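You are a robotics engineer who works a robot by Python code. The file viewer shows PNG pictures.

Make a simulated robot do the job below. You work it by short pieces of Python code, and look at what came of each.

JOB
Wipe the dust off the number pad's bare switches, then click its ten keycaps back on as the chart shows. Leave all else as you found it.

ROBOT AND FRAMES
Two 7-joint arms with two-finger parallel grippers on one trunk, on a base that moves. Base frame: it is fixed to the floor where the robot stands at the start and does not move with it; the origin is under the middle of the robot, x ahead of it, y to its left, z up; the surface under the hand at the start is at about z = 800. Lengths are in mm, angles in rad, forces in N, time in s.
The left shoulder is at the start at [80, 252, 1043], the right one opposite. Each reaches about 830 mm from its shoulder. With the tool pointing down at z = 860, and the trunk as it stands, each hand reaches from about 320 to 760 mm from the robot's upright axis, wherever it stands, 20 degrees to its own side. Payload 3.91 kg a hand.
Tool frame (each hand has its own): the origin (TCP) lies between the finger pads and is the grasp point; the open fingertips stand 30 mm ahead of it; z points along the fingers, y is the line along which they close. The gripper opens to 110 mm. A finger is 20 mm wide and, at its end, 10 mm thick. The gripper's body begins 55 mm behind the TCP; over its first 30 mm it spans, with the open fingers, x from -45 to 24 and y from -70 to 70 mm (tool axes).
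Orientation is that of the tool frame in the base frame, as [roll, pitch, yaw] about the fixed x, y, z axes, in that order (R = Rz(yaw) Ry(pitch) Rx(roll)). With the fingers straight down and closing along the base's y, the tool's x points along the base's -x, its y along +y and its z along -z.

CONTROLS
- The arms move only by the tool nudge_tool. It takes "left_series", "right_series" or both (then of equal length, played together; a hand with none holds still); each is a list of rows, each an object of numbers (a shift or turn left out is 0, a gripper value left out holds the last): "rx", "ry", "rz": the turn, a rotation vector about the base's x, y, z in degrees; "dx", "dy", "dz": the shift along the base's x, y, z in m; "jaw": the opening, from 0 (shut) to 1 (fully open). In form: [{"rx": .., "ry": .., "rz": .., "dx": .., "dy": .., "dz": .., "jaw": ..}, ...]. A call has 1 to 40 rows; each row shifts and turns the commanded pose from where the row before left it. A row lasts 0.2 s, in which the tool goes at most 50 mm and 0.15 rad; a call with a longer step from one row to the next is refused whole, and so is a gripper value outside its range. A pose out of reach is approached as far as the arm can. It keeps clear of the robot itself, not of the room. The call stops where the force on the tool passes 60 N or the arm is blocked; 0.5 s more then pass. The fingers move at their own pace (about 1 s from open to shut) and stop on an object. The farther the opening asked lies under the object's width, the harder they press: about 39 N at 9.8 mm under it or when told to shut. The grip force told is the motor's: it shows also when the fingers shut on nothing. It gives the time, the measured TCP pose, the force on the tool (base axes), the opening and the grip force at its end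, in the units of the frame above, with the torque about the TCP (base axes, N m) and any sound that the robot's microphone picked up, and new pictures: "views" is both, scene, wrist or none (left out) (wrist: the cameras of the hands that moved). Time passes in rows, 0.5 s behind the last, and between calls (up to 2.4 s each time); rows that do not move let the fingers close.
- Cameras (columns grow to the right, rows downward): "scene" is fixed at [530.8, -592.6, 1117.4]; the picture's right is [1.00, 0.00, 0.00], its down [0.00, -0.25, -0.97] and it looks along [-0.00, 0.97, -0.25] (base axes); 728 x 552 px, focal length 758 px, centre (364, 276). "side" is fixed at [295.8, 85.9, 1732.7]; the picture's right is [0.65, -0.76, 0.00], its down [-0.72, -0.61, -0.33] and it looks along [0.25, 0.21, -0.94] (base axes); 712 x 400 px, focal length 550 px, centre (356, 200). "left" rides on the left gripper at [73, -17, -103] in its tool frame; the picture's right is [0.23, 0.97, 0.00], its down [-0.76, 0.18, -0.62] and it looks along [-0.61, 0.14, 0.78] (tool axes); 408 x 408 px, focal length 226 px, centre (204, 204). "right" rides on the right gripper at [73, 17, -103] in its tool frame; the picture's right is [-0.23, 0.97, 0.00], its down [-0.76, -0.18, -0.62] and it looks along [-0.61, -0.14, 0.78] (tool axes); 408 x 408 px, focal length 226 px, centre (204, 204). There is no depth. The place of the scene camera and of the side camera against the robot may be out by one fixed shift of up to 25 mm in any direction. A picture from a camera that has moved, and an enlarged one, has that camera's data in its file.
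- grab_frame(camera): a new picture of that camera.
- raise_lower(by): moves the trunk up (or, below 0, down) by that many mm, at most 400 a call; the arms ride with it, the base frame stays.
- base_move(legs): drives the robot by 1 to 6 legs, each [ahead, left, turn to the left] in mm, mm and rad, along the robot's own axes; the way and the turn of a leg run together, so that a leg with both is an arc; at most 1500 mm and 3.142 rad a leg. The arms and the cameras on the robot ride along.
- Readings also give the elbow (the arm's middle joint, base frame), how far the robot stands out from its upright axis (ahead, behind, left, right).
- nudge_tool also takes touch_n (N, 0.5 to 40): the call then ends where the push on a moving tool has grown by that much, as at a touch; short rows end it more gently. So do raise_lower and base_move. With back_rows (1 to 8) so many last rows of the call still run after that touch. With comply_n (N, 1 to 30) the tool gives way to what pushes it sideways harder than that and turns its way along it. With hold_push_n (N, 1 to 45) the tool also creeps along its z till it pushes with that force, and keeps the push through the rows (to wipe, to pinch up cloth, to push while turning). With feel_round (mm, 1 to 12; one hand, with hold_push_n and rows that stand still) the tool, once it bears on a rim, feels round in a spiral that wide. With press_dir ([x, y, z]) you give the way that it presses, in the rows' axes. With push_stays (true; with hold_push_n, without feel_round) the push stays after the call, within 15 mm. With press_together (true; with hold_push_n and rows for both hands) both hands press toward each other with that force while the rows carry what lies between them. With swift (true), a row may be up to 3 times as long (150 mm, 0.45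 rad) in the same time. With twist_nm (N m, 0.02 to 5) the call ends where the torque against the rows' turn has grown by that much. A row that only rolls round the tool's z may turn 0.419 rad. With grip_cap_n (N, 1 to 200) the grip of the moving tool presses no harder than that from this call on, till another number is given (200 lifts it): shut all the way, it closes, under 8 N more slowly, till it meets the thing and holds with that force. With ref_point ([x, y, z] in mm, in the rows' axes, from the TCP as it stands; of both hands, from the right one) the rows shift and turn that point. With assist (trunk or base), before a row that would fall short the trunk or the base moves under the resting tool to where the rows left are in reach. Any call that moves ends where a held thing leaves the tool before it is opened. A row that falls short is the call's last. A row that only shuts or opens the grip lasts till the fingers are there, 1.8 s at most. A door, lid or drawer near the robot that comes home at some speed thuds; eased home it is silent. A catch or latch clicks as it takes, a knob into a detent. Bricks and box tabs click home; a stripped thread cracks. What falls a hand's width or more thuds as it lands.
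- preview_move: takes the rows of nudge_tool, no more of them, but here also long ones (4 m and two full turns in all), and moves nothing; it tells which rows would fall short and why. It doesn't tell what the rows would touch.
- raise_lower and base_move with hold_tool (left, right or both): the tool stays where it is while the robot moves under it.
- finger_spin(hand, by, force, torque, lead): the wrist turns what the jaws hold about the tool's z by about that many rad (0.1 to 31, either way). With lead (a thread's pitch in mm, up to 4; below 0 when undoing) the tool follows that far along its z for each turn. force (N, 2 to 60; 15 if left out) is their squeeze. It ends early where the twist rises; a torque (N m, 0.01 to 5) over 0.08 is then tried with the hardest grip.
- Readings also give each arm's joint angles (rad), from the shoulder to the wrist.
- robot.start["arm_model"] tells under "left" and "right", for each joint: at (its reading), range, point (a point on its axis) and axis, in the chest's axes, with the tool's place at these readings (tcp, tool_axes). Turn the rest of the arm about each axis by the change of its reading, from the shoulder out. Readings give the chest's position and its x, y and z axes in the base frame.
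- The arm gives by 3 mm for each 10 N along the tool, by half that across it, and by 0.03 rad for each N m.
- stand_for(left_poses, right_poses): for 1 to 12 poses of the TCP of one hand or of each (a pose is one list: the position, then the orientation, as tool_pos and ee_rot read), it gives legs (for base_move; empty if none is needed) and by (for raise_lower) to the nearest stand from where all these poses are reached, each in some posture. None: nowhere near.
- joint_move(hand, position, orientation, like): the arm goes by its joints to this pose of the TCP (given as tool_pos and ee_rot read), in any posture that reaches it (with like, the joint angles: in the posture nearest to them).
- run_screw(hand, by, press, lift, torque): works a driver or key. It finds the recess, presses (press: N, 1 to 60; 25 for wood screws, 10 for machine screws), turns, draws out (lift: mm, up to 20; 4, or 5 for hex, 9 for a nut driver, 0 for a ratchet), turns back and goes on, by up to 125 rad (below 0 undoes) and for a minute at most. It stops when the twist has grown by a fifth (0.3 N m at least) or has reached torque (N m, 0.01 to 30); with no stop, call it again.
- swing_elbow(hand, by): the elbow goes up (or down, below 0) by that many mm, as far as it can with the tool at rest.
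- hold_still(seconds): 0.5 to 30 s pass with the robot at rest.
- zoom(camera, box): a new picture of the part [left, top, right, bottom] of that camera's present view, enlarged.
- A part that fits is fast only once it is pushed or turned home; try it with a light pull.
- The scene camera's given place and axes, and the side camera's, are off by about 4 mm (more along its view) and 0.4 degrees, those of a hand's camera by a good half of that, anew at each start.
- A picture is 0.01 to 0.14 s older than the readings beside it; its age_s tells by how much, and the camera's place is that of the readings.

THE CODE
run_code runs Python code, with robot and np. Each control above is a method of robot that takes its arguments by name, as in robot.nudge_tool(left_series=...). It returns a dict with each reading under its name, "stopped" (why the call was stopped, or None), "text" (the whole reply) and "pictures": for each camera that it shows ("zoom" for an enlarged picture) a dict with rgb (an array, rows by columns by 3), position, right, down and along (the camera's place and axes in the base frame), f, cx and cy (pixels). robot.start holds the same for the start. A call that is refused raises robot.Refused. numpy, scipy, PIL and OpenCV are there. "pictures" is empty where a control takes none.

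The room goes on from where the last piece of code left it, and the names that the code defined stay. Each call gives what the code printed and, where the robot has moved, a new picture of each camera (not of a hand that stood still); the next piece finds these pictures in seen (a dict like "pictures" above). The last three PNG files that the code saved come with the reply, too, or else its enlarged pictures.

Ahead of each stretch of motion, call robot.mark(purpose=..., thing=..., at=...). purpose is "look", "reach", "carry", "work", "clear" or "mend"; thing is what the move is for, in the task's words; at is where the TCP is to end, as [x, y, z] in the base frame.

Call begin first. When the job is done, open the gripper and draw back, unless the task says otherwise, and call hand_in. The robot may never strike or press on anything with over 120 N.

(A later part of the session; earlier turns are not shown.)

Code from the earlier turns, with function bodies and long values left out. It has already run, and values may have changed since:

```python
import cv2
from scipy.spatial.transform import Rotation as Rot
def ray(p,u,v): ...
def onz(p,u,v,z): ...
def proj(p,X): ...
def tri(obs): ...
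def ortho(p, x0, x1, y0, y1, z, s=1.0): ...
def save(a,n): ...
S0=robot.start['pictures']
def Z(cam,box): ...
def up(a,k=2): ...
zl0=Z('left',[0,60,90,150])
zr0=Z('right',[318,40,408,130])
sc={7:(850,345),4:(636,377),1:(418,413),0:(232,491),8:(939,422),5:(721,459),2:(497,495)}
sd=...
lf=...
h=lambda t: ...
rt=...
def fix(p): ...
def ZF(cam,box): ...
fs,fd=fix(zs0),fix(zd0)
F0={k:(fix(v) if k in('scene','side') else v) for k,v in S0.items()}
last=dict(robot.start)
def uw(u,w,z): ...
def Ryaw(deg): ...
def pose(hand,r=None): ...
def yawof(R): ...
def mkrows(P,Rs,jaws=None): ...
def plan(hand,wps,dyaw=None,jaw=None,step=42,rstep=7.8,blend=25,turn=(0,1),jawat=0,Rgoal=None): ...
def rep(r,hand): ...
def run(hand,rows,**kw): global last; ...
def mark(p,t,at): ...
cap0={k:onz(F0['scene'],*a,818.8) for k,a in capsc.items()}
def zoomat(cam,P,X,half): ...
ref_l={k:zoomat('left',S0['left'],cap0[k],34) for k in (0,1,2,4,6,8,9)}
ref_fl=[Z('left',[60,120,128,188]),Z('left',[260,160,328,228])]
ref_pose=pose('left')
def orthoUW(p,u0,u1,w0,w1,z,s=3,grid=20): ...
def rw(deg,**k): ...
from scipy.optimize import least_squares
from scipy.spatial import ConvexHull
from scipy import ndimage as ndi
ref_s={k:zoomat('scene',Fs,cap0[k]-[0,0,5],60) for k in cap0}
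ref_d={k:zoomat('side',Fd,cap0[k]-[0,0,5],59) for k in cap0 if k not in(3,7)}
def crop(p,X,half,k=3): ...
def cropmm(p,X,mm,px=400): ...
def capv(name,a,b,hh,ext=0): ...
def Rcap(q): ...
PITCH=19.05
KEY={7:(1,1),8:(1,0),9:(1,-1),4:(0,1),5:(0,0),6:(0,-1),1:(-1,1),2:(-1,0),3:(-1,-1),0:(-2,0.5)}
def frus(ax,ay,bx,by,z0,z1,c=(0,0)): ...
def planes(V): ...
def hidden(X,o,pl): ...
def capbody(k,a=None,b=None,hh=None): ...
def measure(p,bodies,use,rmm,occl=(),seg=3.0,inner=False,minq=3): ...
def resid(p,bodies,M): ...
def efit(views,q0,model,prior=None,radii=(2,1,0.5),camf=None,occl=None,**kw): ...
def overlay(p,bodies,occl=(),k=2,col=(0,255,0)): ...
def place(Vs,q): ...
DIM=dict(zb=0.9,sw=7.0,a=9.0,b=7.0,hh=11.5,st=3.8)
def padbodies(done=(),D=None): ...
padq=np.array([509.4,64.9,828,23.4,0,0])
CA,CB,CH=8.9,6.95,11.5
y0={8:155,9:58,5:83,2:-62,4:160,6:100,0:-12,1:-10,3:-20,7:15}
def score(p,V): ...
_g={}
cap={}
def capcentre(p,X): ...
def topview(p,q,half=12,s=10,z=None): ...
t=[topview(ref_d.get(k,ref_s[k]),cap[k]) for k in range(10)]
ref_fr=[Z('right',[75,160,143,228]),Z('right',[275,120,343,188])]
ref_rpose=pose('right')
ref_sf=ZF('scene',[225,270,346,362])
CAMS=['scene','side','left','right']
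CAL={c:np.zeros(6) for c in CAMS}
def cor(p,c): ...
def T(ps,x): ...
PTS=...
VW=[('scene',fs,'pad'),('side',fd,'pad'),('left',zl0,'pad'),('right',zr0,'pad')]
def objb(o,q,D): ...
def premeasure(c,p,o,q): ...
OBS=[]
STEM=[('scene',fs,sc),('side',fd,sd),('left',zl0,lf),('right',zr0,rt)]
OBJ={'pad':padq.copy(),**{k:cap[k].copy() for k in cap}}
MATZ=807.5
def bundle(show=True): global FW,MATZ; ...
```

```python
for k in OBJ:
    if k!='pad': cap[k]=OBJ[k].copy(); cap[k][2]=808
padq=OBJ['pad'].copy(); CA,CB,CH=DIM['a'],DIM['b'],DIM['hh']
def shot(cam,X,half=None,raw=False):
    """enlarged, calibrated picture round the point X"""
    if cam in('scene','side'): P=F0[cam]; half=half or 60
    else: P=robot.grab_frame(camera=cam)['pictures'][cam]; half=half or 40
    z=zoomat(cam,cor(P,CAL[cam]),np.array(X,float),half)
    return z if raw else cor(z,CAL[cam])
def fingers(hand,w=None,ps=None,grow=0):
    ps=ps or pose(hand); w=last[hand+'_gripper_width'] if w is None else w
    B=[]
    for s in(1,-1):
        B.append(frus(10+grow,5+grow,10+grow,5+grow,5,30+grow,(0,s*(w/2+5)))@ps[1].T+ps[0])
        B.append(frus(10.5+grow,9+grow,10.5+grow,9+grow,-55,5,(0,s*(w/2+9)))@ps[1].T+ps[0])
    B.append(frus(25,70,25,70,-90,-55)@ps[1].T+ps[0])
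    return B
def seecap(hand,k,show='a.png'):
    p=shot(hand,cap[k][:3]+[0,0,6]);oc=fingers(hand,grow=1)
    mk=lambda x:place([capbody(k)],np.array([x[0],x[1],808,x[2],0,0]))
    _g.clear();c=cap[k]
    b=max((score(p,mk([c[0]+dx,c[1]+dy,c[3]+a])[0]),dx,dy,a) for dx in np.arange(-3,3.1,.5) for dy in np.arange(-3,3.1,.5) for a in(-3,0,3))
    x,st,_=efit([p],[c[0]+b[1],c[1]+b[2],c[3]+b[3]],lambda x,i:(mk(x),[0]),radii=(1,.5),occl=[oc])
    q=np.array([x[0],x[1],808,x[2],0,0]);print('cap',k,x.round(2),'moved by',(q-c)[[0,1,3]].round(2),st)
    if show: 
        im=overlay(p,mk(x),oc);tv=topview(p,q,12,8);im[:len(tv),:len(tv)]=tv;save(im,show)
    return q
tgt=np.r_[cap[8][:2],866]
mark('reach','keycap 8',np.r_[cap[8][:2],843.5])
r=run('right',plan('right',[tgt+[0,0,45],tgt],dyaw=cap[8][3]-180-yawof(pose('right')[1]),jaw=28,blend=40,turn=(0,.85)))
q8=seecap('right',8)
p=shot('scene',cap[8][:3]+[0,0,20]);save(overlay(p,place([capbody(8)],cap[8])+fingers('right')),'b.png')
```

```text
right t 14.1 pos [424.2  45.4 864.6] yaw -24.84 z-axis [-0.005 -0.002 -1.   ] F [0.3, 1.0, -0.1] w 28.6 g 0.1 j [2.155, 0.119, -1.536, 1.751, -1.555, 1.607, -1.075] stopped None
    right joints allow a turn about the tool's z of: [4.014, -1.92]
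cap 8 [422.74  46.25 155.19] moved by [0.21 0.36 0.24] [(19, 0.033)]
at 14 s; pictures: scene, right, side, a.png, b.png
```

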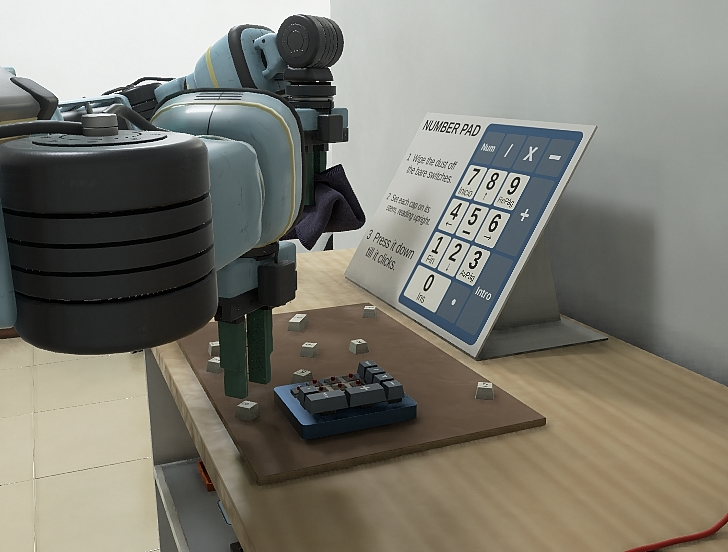

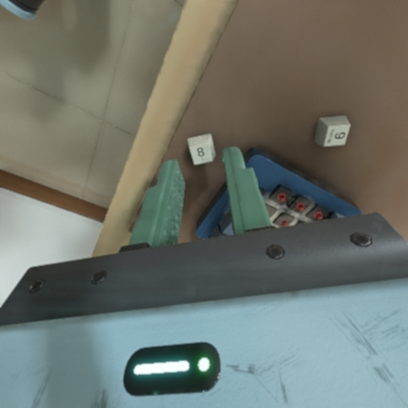

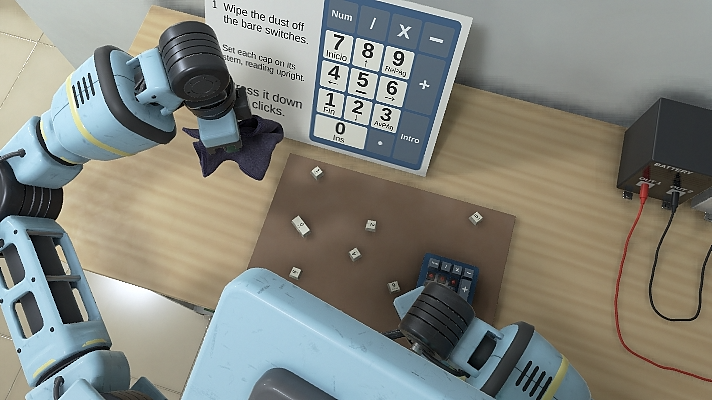

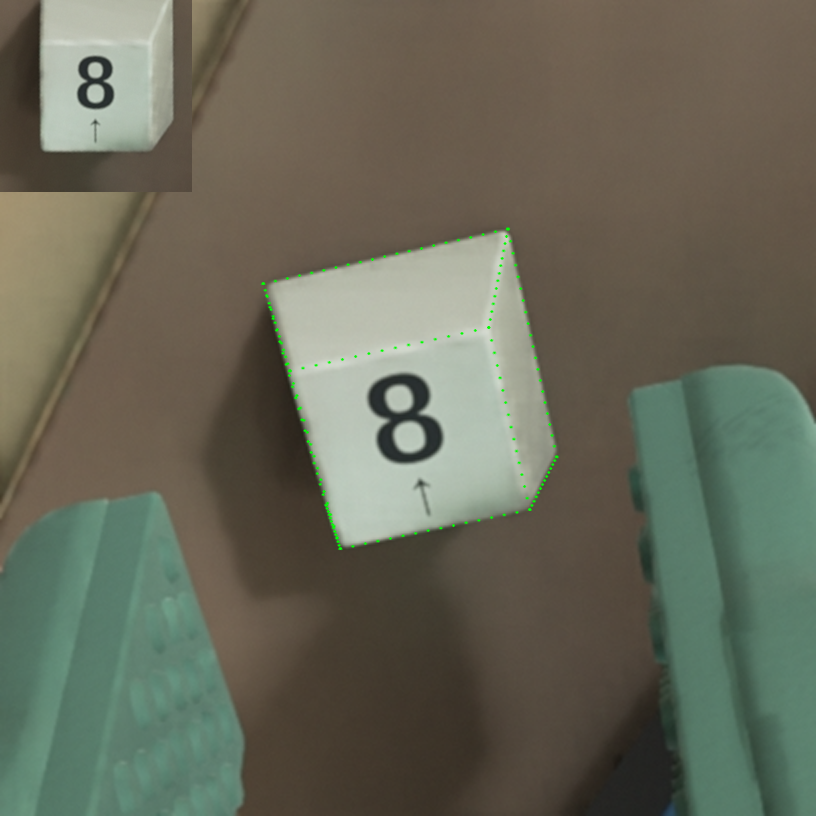

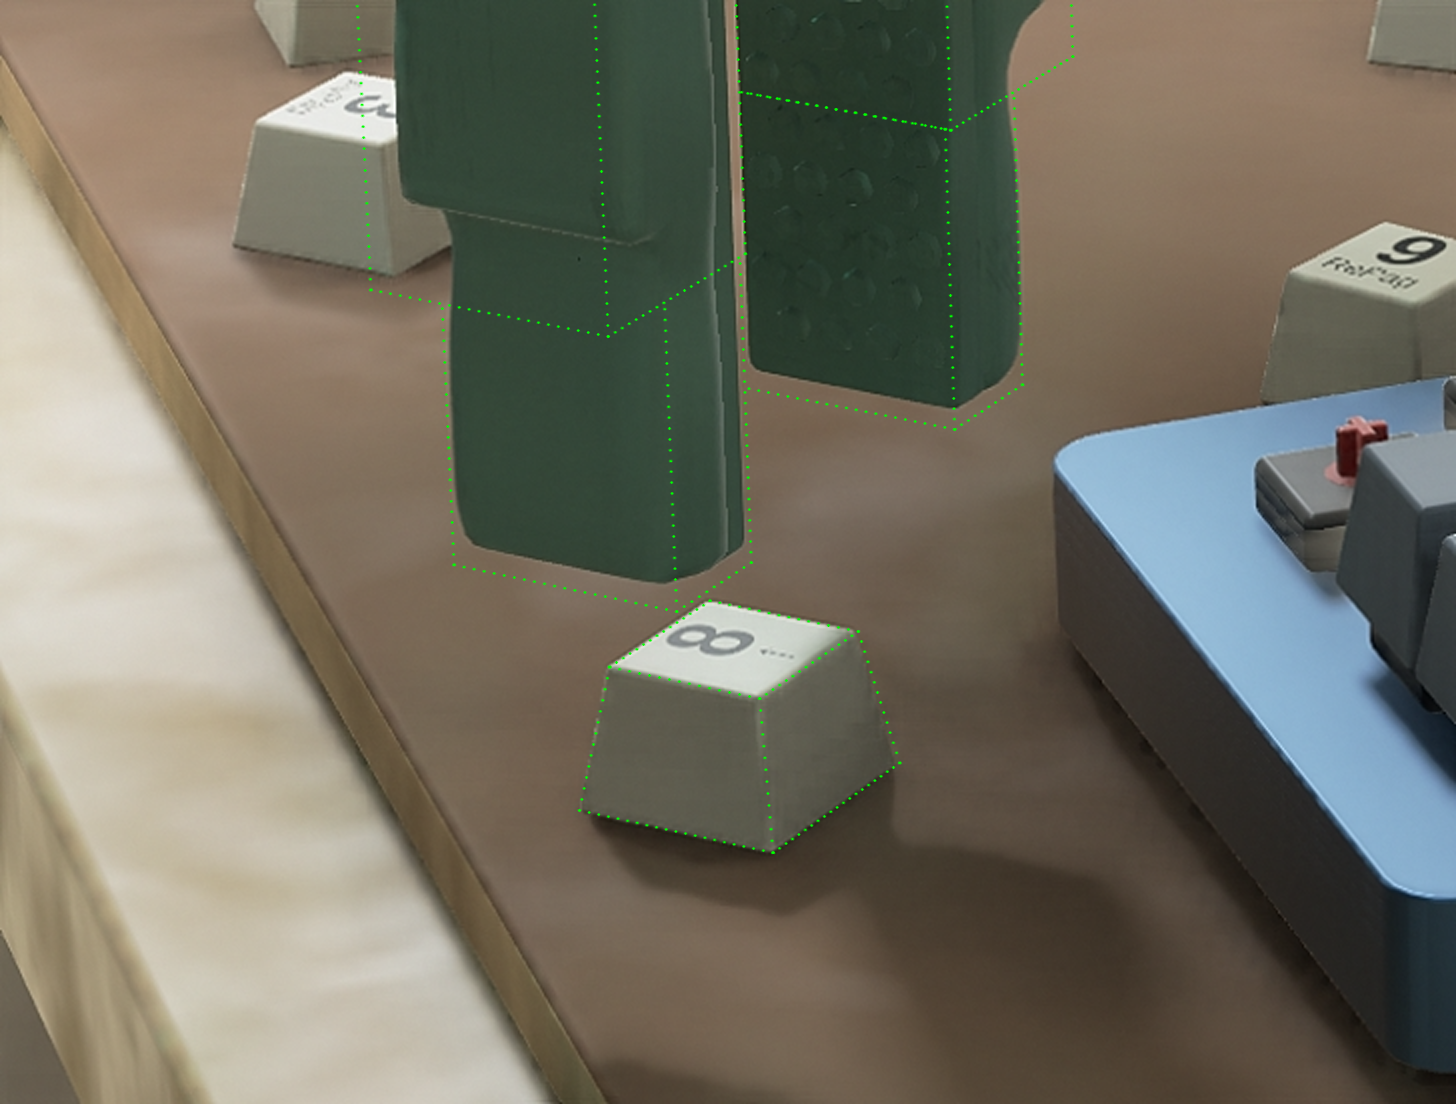

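```python
g=robot.grab_frame(camera='right');print(g['text'],list(g.keys()))
def camT(p):
    A=np.array([p['right'],p['down'],p['along']]).T;u_,_,vt=np.linalg.svd(A);return np.array(p['position']),u_@vt
def rel(p,ps):
    o,A=camT(p);return (ps[1].T@(o-ps[0])).round(2),Rot.from_matrix(ps[1].T@A).as_rotvec(degrees=True).round(3)
print(rel(g['pictures']['right'],pose('right')),g['pictures']['right']['position'],seen['right']['position'])
print(rel(S0['right'],pose('right',robot.start)),rel(ref_fr[0],ref_rpose),ref_fr[0]['position'])
print(rel(S0['left'],pose('left',robot.start)))
gl=robot.grab_frame(camera='left');print(rel(gl['pictures']['left'],pose('left')),last['left_tool_pos'],last['left_ee_rot'],last['robot x, y, heading'],last['chest position'])
```

```text
taken ['stopped', 'text', 'taken', 'pictures']
(array([  73.49,   18.47, -103.77]), array([-27.314, -34.602,  98.668])) [365.8  93.2 968.6] [365.8  93.2 968.6]
(array([  72.11,   16.95, -103.55]), array([-27.213, -34.563,  98.605])) (array([  73.52,   17.55, -102.75]), array([-27.159, -34.541,  98.58 ])) [ 407.4  -87.8 1084.7]
(array([  73.65,  -17.15, -101.99]), array([-32.447, -26.051,  73.771]))
(array([  72.04,  -16.49, -102.41]), array([-32.238, -25.786,  73.826])) [455.2, 453.7, 976.4] [-3.136, -0.007, 2.508] [1.7, 1.1, -0.003] [63.1, -1.3, 1053.7]
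at 14 s; pictures: none, as the robot has not moved
```

```python
NOM={'left':[],'right':[]}
def relx(p,ps):
    o,A=camT(p);return ps[1].T@(o-ps[0]),Rot.from_matrix(ps[1].T@A)
def addnom(hand,p,ps):
    t,Rr=relx(p,ps)
    if not any(np.allclose(t,a[0]) for a in NOM[hand]): NOM[hand].append((t,Rr))
addnom('right',S0['right'],pose('right',robot.start));addnom('right',ref_fr[0],ref_rpose);addnom('right',g['pictures']['right'],pose('right'))
addnom('left',S0['left'],pose('left',robot.start));addnom('left',gl['pictures']['left'],pose('left'))
NT={'left':np.array([73,-17,-103.]),'right':np.array([73,17,-103.])}
def nom(hand):
    return (sum(a[0] for a in NOM[hand])+4*NT[hand])/(len(NOM[hand])+4),Rot.concatenate([a[1] for a in NOM[hand]]).mean().as_matrix()
NR={hh_:nom(hh_)[1] for hh_ in NOM}
def fuse(hand,p,ps):
    addnom(hand,p,ps);t,Rn=nom(hand);o,A=camT(p)
    R=Rot.from_matrix([ps[1],A@Rn.T]).mean().as_matrix();return (ps[0]+o-R@t)/2,R
def tp(hand): return fuse(hand,robot.grab_frame(camera=hand)['pictures'][hand],pose(hand))
def hp(p,hand,ps,c=None):
    q=dict(p);q['position']=ps[0]+ps[1]@NT[hand];q['right'],q['down'],q['along']=(ps[1]@NR[hand]).T
    return cor(q,CAL[hand] if c is None else c)
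def pads(ps,w,fw=None):
    fw=fw or FW
    return [frus(fw,1.4,fw,1.4,5,30,(0,s*(w/2+1.4)))@ps[1].T+ps[0] for s in(1,-1)]
def backs(ps,w):
    return [frus(10.2,4,10.2,4,-50,30.3,(0,s*(w/2+6.3)))@ps[1].T+ps[0] for s in(1,-1)]
def seefingers(hand,ps,w,occl=()):
    raw=shot('scene',T(ps,(0,0,22)),raw=True);p=cor(raw,CAL['scene'])
    sh=lambda x:(ps[0]+x[0]*p['right']+x[1]*p['down'],ps[1])
    x,st,Ms=efit([p],[0,0],lambda x,i:(pads(sh(x),w)+backs(sh(x),w),[0,1]),radii=(2,1,.5),occl=[list(occl)])
    return raw,Ms[0],x,st,overlay(p,pads(sh(x),w),backs(sh(x),w))
POSES={'l0':fuse('left',S0['left'],pose('left',robot.start)),'r1':tp('right')}
a=fuse('right',S0['right'],pose('right',robot.start));b=fuse('right',ref_fr[0],ref_rpose);POSES['r0']=((a[0]+b[0])/2,a[1])
OB=[dict(c=c,p=p,o=o,M=M,ps={'left':'l0','right':'r0'}.get(c)) for c,p,o,M in OBS]
PT=[(c,p,'l0' if c=='left' else 'r0',a_,uv) for c,p,ps,a_,uv in PTS]
def addobs(c,raw,o,psid,oc=()):
    p0=hp(raw,c,POSES[psid]) if c in NOM else cor(raw,CAL[c]);q=OBJ[o]
    def shift(x): return q+np.r_[x[0]*p0['right']+x[1]*p0['down'],x[2],0,0]
    x,st,Ms=efit([p0],[0,0,0],lambda x,i:objb(o,shift(x),DIM),radii=(1.8,1,.5),occl=[list(oc)]);print(c,o,x.round(2),st)
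    OB.append(dict(c=c,p=raw,o=o,M=Ms[0],ps=psid))
oc=fingers('right',grow=1)
for k in (8,9): addobs('right',shot('right',cap[k][:3]+[0,0,6],raw=True),k,'r1',oc)
raw,M,x,st,im=seefingers('right',POSES['r1'],28.3);print(x,st);save(im,'a.png')
OB.append(dict(c='scene',p=raw,o=None,M=M,ps='r1',w=28.3))
def bundle(show=True):
    global MATZ,FW,PFIT
    names=list(dict.fromkeys(b['o'] for b in OB if b['o'] is not None));pn=list(POSES);n0=32+3*len(names)
    x0=np.r_[np.concatenate([CAL[c] for c in CAMS]),MATZ,OBJ['pad'][2],DIM['zb'],DIM['a'],DIM['b'],DIM['hh'],DIM['st'],FW,np.concatenate([OBJ[o][[0,1,3]] for o in names]),np.zeros(3*len(pn))]
    def un(x):
        C={c:x[6*i:6*i+6] for i,c in enumerate(CAMS)};D=dict(DIM,zb=x[26],a=x[27],b=x[28],hh=x[29],st=x[30])
        O={o:np.array([x[32+3*i],x[33+3*i],x[25] if isinstance(o,str) else x[24],x[34+3*i],0,0]) for i,o in enumerate(names)}
        return C,D,O,{n_:(POSES[n_][0]+x[n0+3*i:n0+3*i+3],POSES[n_][1]) for i,n_ in enumerate(pn)}
    def parts(x):
        C,D,O,P=un(x);cm=lambda c,p,ps:hp(p,c,P[ps],C[c]) if c in NOM else cor(p,C[c])
        e=[resid(cm(b['c'],b['p'],b['ps']),objb(b['o'],O[b['o']],D)[0] if b['o'] is not None else pads(P[b['ps']],b['w'],x[31]),b['M']) for b in OB]
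        r_=[]
        for c,p,ps,(sx,y),uv in PT:
            X=T(P[ps],(x[31]*sx,y,30));r_.append((proj(cm(c,p,ps),X)-uv)/p['f']*((X-p['position'])@p['along'])/0.15)
        for c,p,d in STEM:
            X=np.array([[KEY[k][0]*PITCH,KEY[k][1]*PITCH,D['st']] for k in d])@Rcap(O['pad']).T+O['pad'][:3]
            r_.append(((proj(cm(c,p,c[0]+'0'),X)-np.array([d[k] for k in d])/2)/p['f']*((X[0]-p['position'])@p['along'])/0.4).ravel())
        for c in CAMS: r_.append(C[c]/([6,6,8,.4,.4,.4] if c in('scene','side') else [2,2,3,.3,.3,.3]))
        r_+=[[(x[30]-3.8)*100,(x[24]-808)/0.3],x[n0:]/0.4];return e,r_
    def f(dx):
        e,r_=parts(x0+dx-1);a=np.concatenate(e)/0.3
        return np.concatenate([np.sign(a)*0.8*np.sqrt(2*(np.sqrt(1+(a/0.8)**2)-1))]+r_)
    s=least_squares(f,np.ones(len(x0)),diff_step=1e-5);x=x0+s.x-1;C,D,O,PFIT=un(x);CAL.update(C);DIM.update(D);OBJ.update(O);MATZ=x[24];FW=x[31]
    for c in CAMS: print(c,CAL[c].round(2))
    print({k:round(float(v),2) for k,v in DIM.items()},'mat',MATZ.round(2),'fw',FW.round(2),'rms',np.std(s.fun).round(2))
    print({n_:(PFIT[n_][0]-POSES[n_][0]).round(2) for n_ in pn});e,_=parts(x)
    if show:
        for o in names+[None]: print(o,OBJ[o][:4].round(2) if o is not None else '',[(b['c'],np.median(np.abs(a)).round(2).item()) for b,a in zip(OB,e) if b['o']==o])
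bundle();print(PFIT['r1'][0])
```

```text
right 8 [-0.45  0.    0.41] [(19, 0.042)]
right 9 [-1.15 -0.07 -0.01] [(18, 0.051)]
[ 0.43848728 -0.94063176] [(10, 0.012)]
scene [ 1.45  0.82 -5.54  0.15 -0.17  0.11]
side [-1.1   1.31  4.82  0.06  0.04 -0.1 ]
left [ 1.8  -1.55  0.6  -0.26 -0.12  0.13]
right [-0.01  0.63  2.73  0.32  0.39  0.07]
{'zb': 0.45, 'sw': 7.0, 'a': 8.93, 'b': 6.93, 'hh': 11.59, 'st': 3.8} mat 807.51 fw 9.66 rms 0.44
{'l0': array([-0.35, -0.18,  0.72]), 'r1': array([0.16, 0.23, 0.47]), 'r0': array([ 0.17, -0.04, -0.3 ])}
pad [508.96  65.79 827.98  23.53] [('scene', 0.05), ('side', 0.08), ('left', 0.07), ('right', 0.09)]
0 [445.83 315.32 807.51 -12.34] [('side', 0.03), ('left', 0.07)]
1 [538.38 360.52 807.51  -9.47] [('scene', 0.07), ('side', 0.03), ('left', 0.07)]
2 [525.18 223.63 807.51 -61.31] [('scene', 0.07), ('side', 0.06), ('left', 0.02)]
4 [468.26 212.48 807.51 162.81] [('scene', 0.05), ('side', 0.03), ('left', 0.04)]
5 [653.53  93.15 807.51  79.01] [('scene', 0.05), ('side', 0.04)]
6 [379.24 267.18 807.51 106.89] [('scene', 0.05), ('side', 0.02), ('left', 0.04)]
8 [422.31  46.1  807.51 155.41] [('scene', 0.08), ('side', 0.04), ('left', 0.08), ('right', 0.11)]
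9 [467.37 126.41 807.51  57.66] [('side', 0.1), ('left', 0.04), ('right', 0.04)]
None  [('scene', 0.11)]
[424.42585639  46.25812756 865.40128409]
at 14 s; pictures: a.png
```

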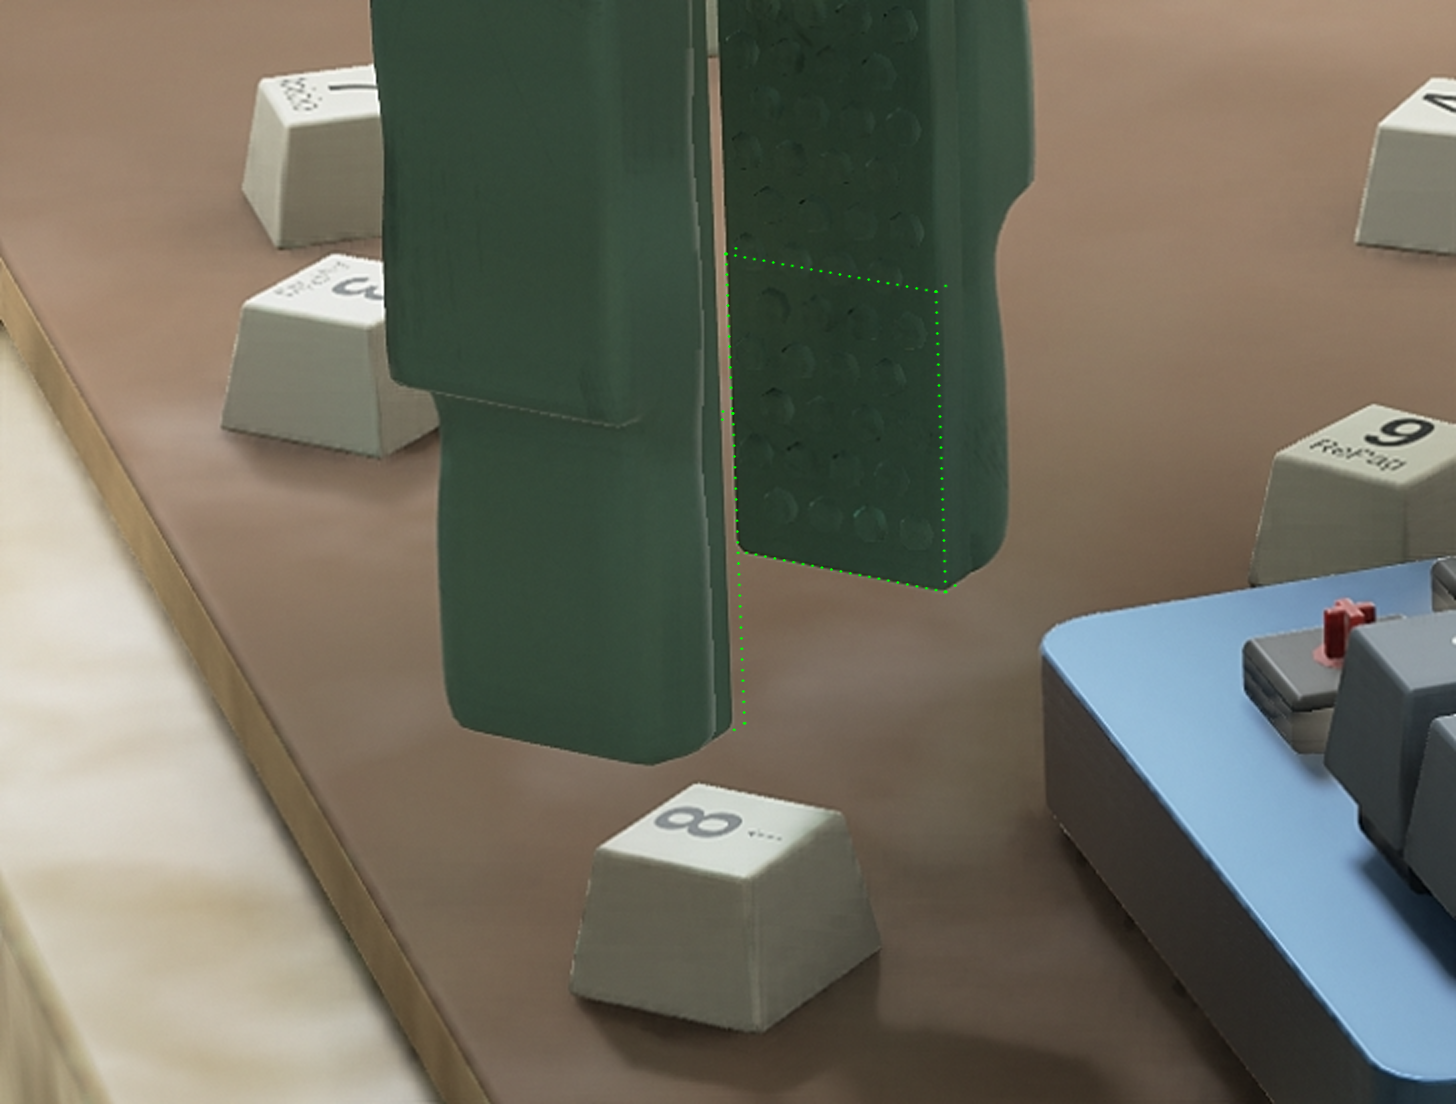

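```python
FO=0.55;FW=9.5
def pads(ps,w,fw=None):
    fw=fw or FW
    return [frus(fw,1.2,fw,1.2,8,30,(0,s*(w/2+FO+1.2)))@ps[1].T+ps[0] for s in(1,-1)]
def backs(ps,w):
    return [frus(9.9,4,9.9,4,-50,30.2,(0,s*(w/2+6.8)))@ps[1].T+ps[0] for s in(1,-1)]
PT=[(c,p,ps,(a_[0],np.sign(a_[1])*(55+FO)),uv) for c,p,ps,a_,uv in PT]
raw,M,x,st,im=seefingers('right',PFIT['r1'],28.3);print(x,st);save(im,'a.png');OB[-1].update(p=raw,M=M)
bundle(False);print(PFIT['r1'][0],OBJ[8],OBJ['pad'])
def sync():
    global padq,CA,CB,CH
    for k in cap:
        if any(b['o']==k for b in OB): cap[k]=OBJ[k].copy()
        cap[k][2]=MATZ
    padq=OBJ['pad'].copy(); CA,CB,CH=DIM['a'],DIM['b'],DIM['hh']
sync()
p=hp(shot('right',T(PFIT['r1'],(0,0,25)),50,raw=True),'right',PFIT['r1']);save(overlay(p,pads(PFIT['r1'],28.3),backs(PFIT['r1'],28.3)),'b.png')
```

```text
[-0.32607213  0.21269407] [(14, 0.018)]
scene [ 2.1   0.77 -5.79  0.17 -0.22  0.11]
side [ 0.12  0.77  3.5   0.03 -0.05 -0.12]
left [ 1.65 -1.36 -0.71 -0.27 -0.06  0.12]
right [0.57 0.47 1.48 0.17 0.22 0.02]
{'zb': 0.45, 'sw': 7.0, 'a': 8.93, 'b': 6.95, 'hh': 11.59, 'st': 3.8} mat 807.72 fw 9.71 rms 0.41
{'l0': array([-0.06,  0.06,  0.25]), 'r1': array([-0.11, -0.02,  0.54]), 'r0': array([ 0.14, -0.03, -0.28])}
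[424.15856137  46.01035106 865.47358811] [422.10865263  45.99666277 807.72299621 155.26392728   0.           0.        ] [508.91701124  65.80091826 828.19907741  23.54752653   0.           0.        ]
at 14 s; pictures: a.png, b.png
```

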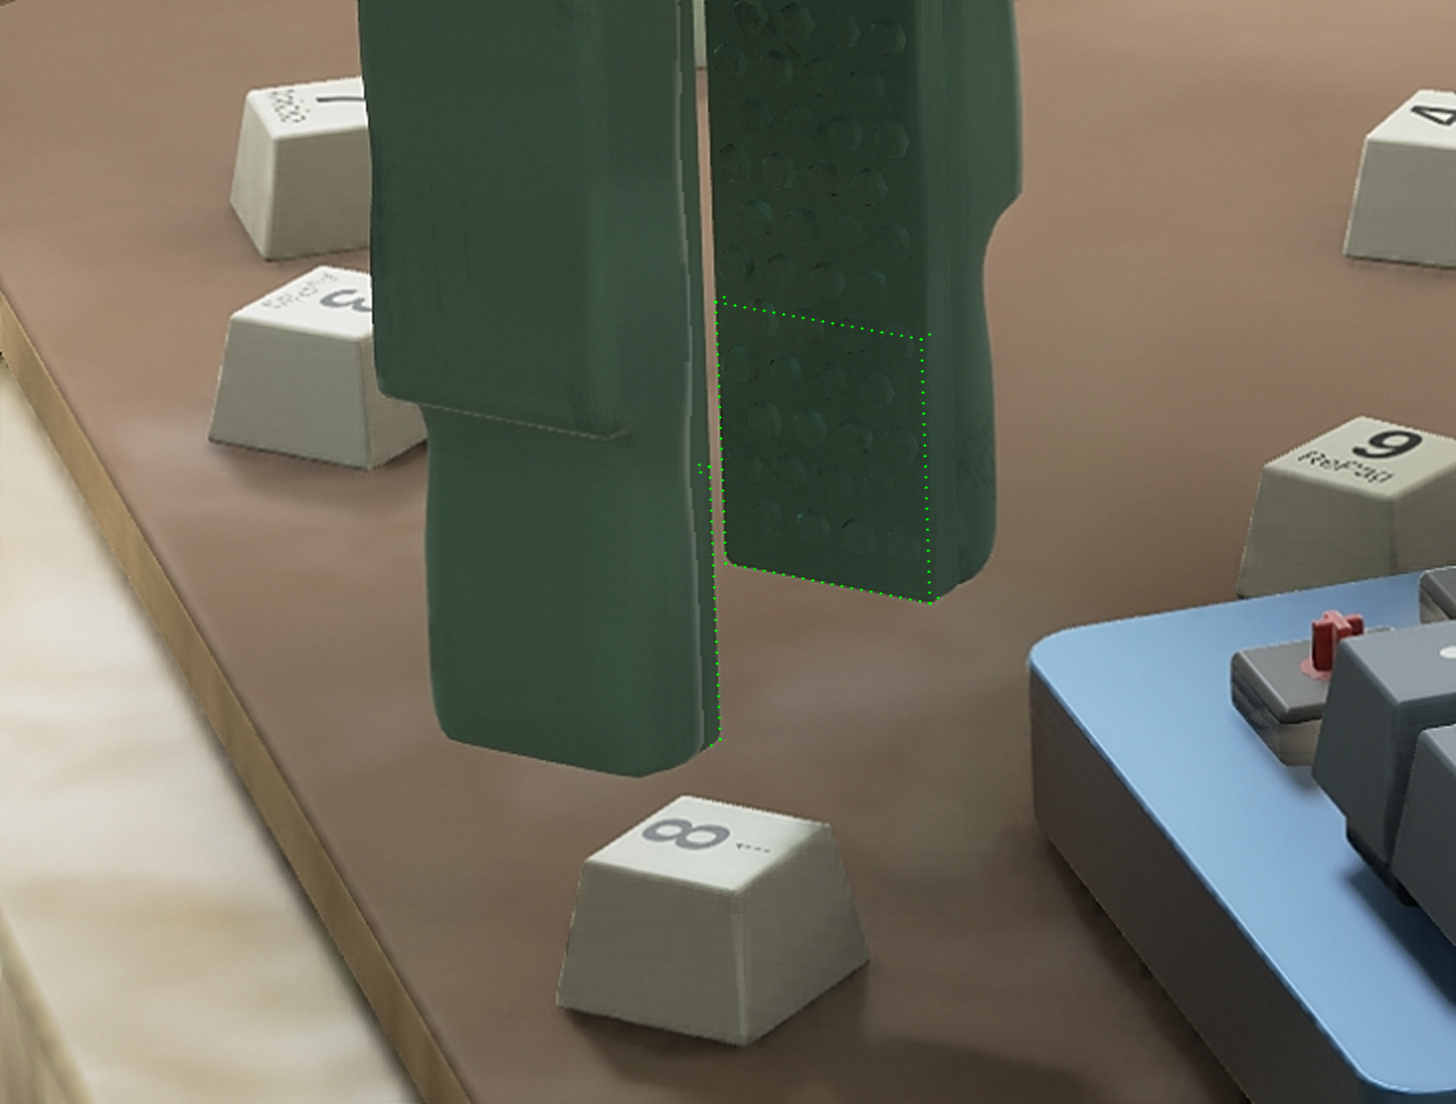

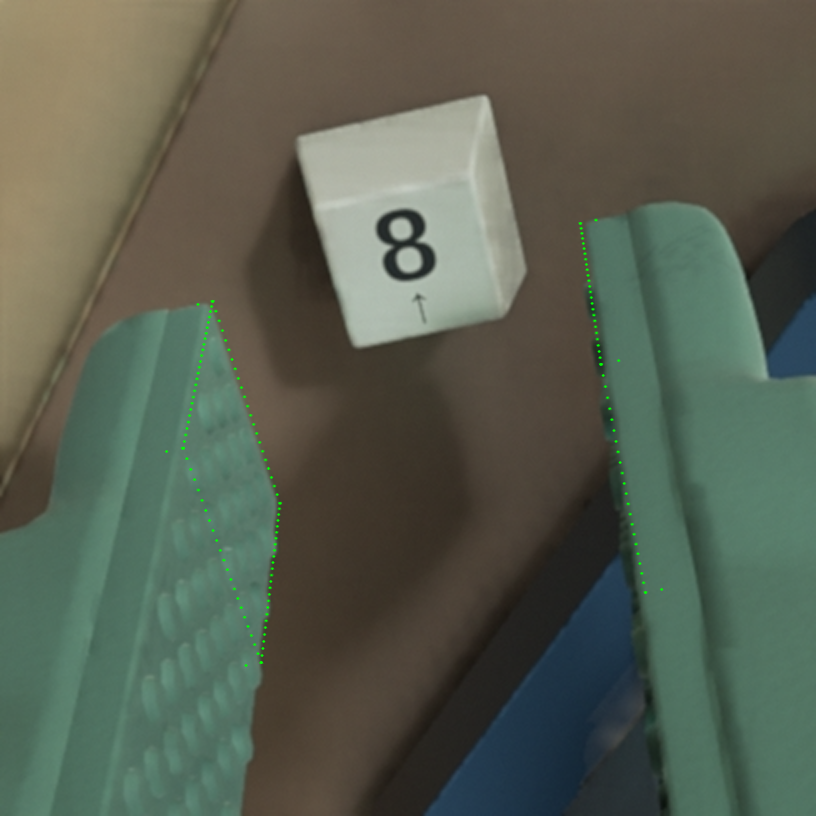

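```python
EST={}
_pose=pose
def pose(hand,r=None):
    if r is None and hand in EST: return EST[hand]
    return _pose(hand,r)
def run(hand,rows,**kw):
    global last
    r=robot.nudge_tool(**{hand+'_series':rows},**kw);EST.clear()
    last={**last,**r}; rep(r,hand); return r
EST['right']=PFIT['r1']
tgt=np.r_[cap[8][:2],MATZ+CH-7+30]
rows=plan('right',[tgt],Rgoal=Ryaw(cap[8][3]-180),step=11)+[dict(jaw=0)]
r=run('right',rows,grip_cap_n=15)
def capintool(hand,k,ps,rel_yaw,depth,show='a.png',scene=True,occl=()):
    """6-dof pose of the held cap in the world, from the hand camera (and the scene camera)"""
    w=last[hand+'_gripper_width'];c=T(ps,(0,0,30-depth+CH))
    q0=np.r_[c,yawof(ps[1])+rel_yaw,0,0]
    p=hp(shot(hand,c+[0,0,6],34,raw=True),hand,ps);oc=fingers(hand,w+1.0,ps,grow=0.3)
    q,st,Ms=efit([p],q0,lambda x,i:(place([capbody(k)],x),[0]),prior=np.array([.02,.02,.1,.01,.01,.01]),radii=(1.5,.8,.4),occl=[oc],seg=2)
    print('held',q.round(2),st,'in tool',(ps[1].T@(q[:3]-ps[0])).round(2))
    if show: save(overlay(p,place([capbody(k)],q),oc),show)
    return q
ps=tp('right');q=capintool('right',8,ps,180,7)
p=shot('scene',q[:3]+[0,0,15]);save(overlay(p,place([capbody(8)],q)+pads(ps,last['right_gripper_width']),backs(ps,last['right_gripper_width'])),'b.png')
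```

```text
right t 16.2 pos [420.5  47.4 844. ] yaw -24.73 z-axis [ 0.005 -0.003 -1.   ] F [-0.1, -0.5, 3.3] w 15.2 g 10.5 j [2.124, 0.12, -1.569, 1.77, -1.602, 1.578, -1.059] stopped None
    right joints allow a turn about the tool's z of: [4.014, -1.92]
held [421.13  45.96 810.23 154.05   2.35   4.6 ] [(15, 0.011)] in tool [-1.05 -0.98 34.61]
at 16 s; pictures: scene, right, side, a.png, b.png
```

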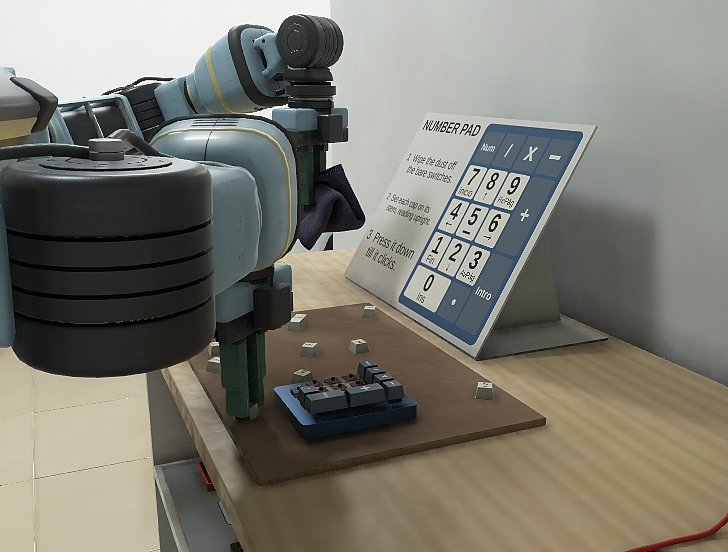

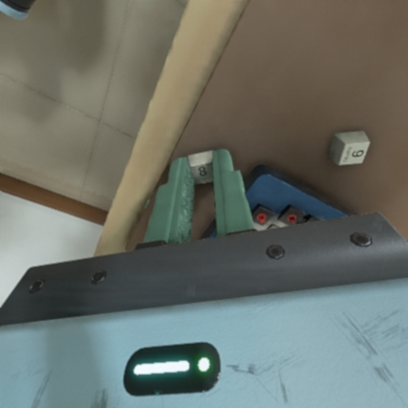

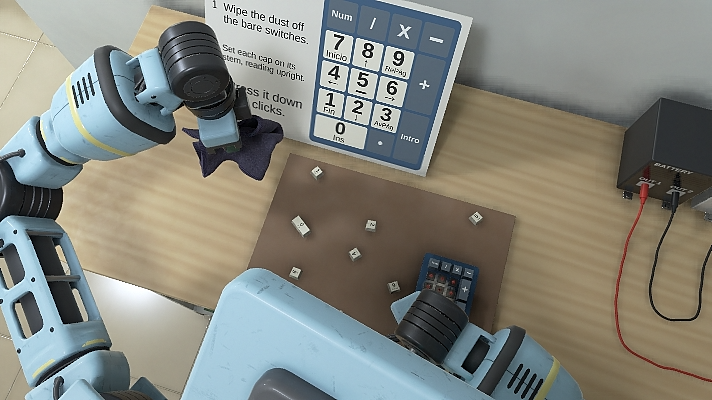

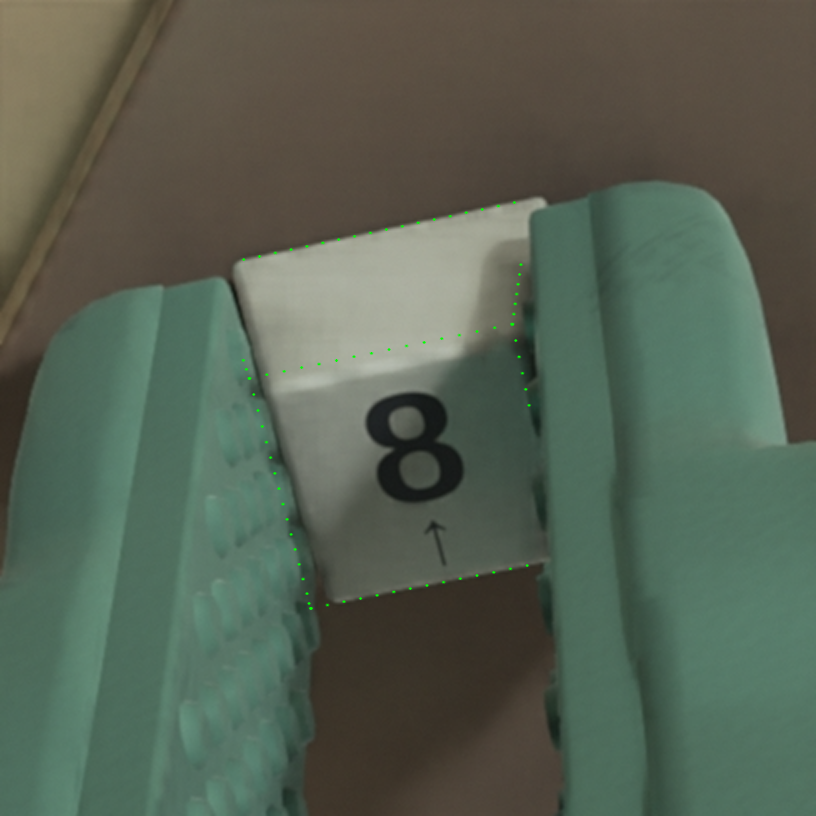

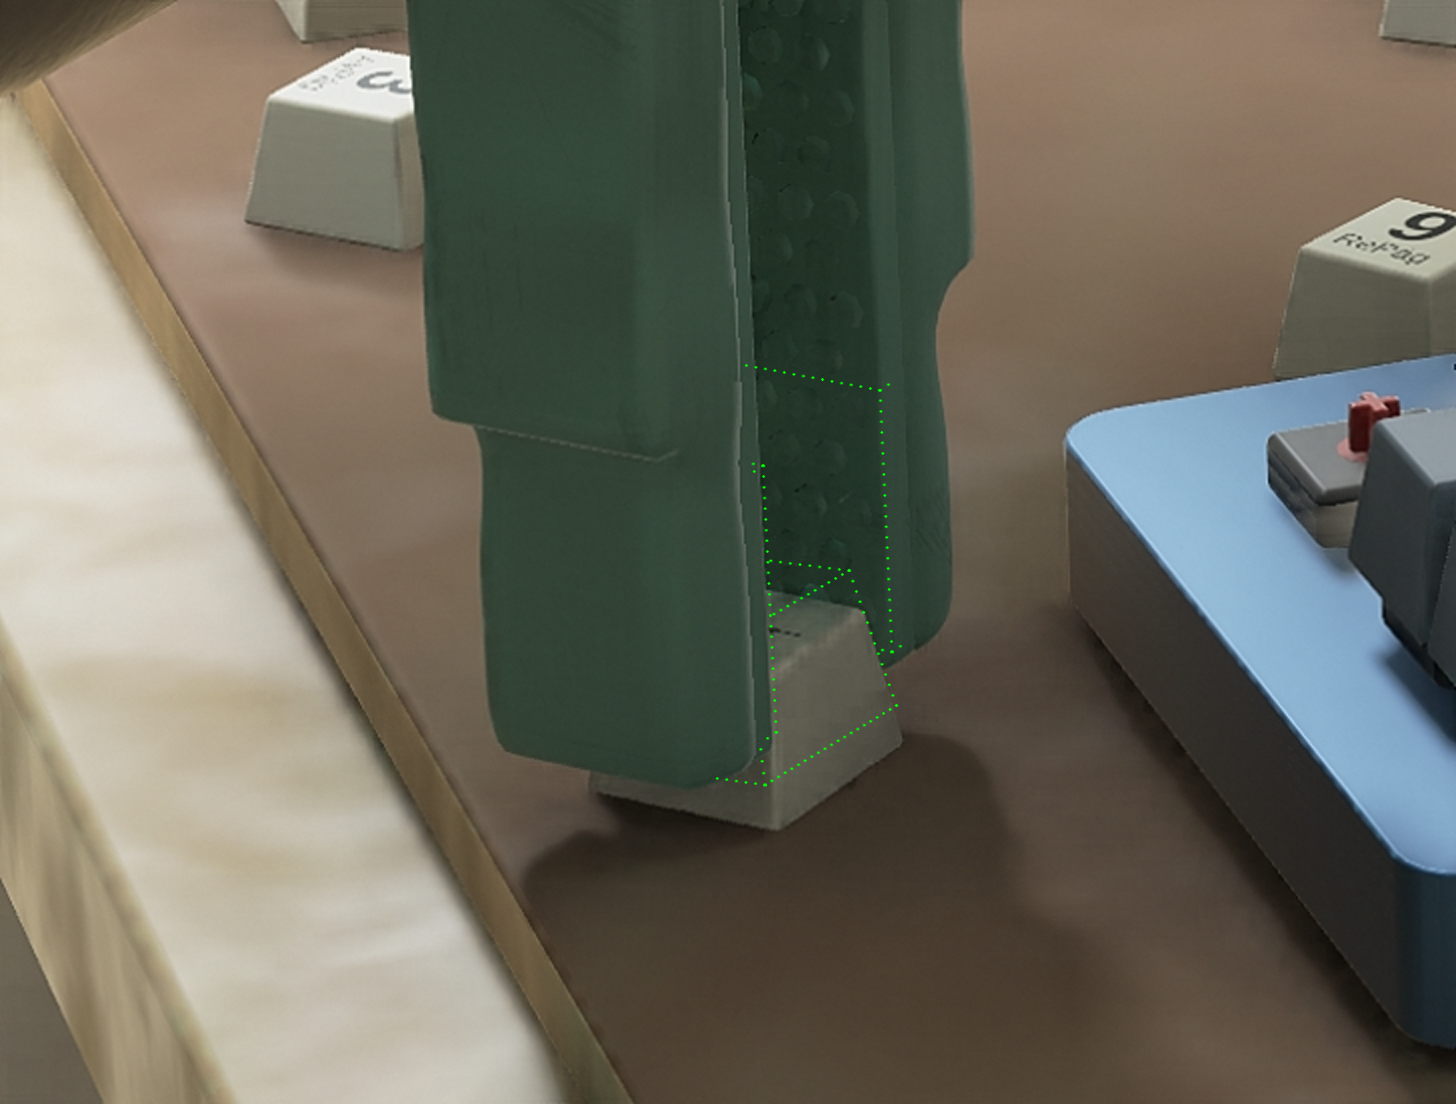

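```python
TM={8:topview(hp([b for b in OB if b['c']=='right' and b['o']==8][0]['p'],'right',PFIT['r1']),cap[8],7,12)}
psl=tp('left')
def axes(p,ps,k=2):
    im=np.ascontiguousarray(up(p['rgb'],k))
    o=tuple((proj(p,T(ps,(0,0,30)))*k).astype(int))
    for v,c in (((50,0,30),(255,0,0)),((0,50,30),(0,255,0)),((0,0,80),(0,0,255))):
        cv2.line(im,o,tuple((proj(p,T(ps,v))*k).astype(int)),c,2)
    return im
p=shot('scene',T(psl,(0,0,40)),90);save(axes(p,psl),'a.png')
p=shot('side',T(psl,(0,0,40)),100);save(axes(p,psl),'b.png')
p=hp(shot('left',T(psl,(0,0,60)),130,raw=True),'left',psl);save(axes(p,psl),'c.png')
```

```text
at 16 s; pictures: a.png, b.png, c.png
```

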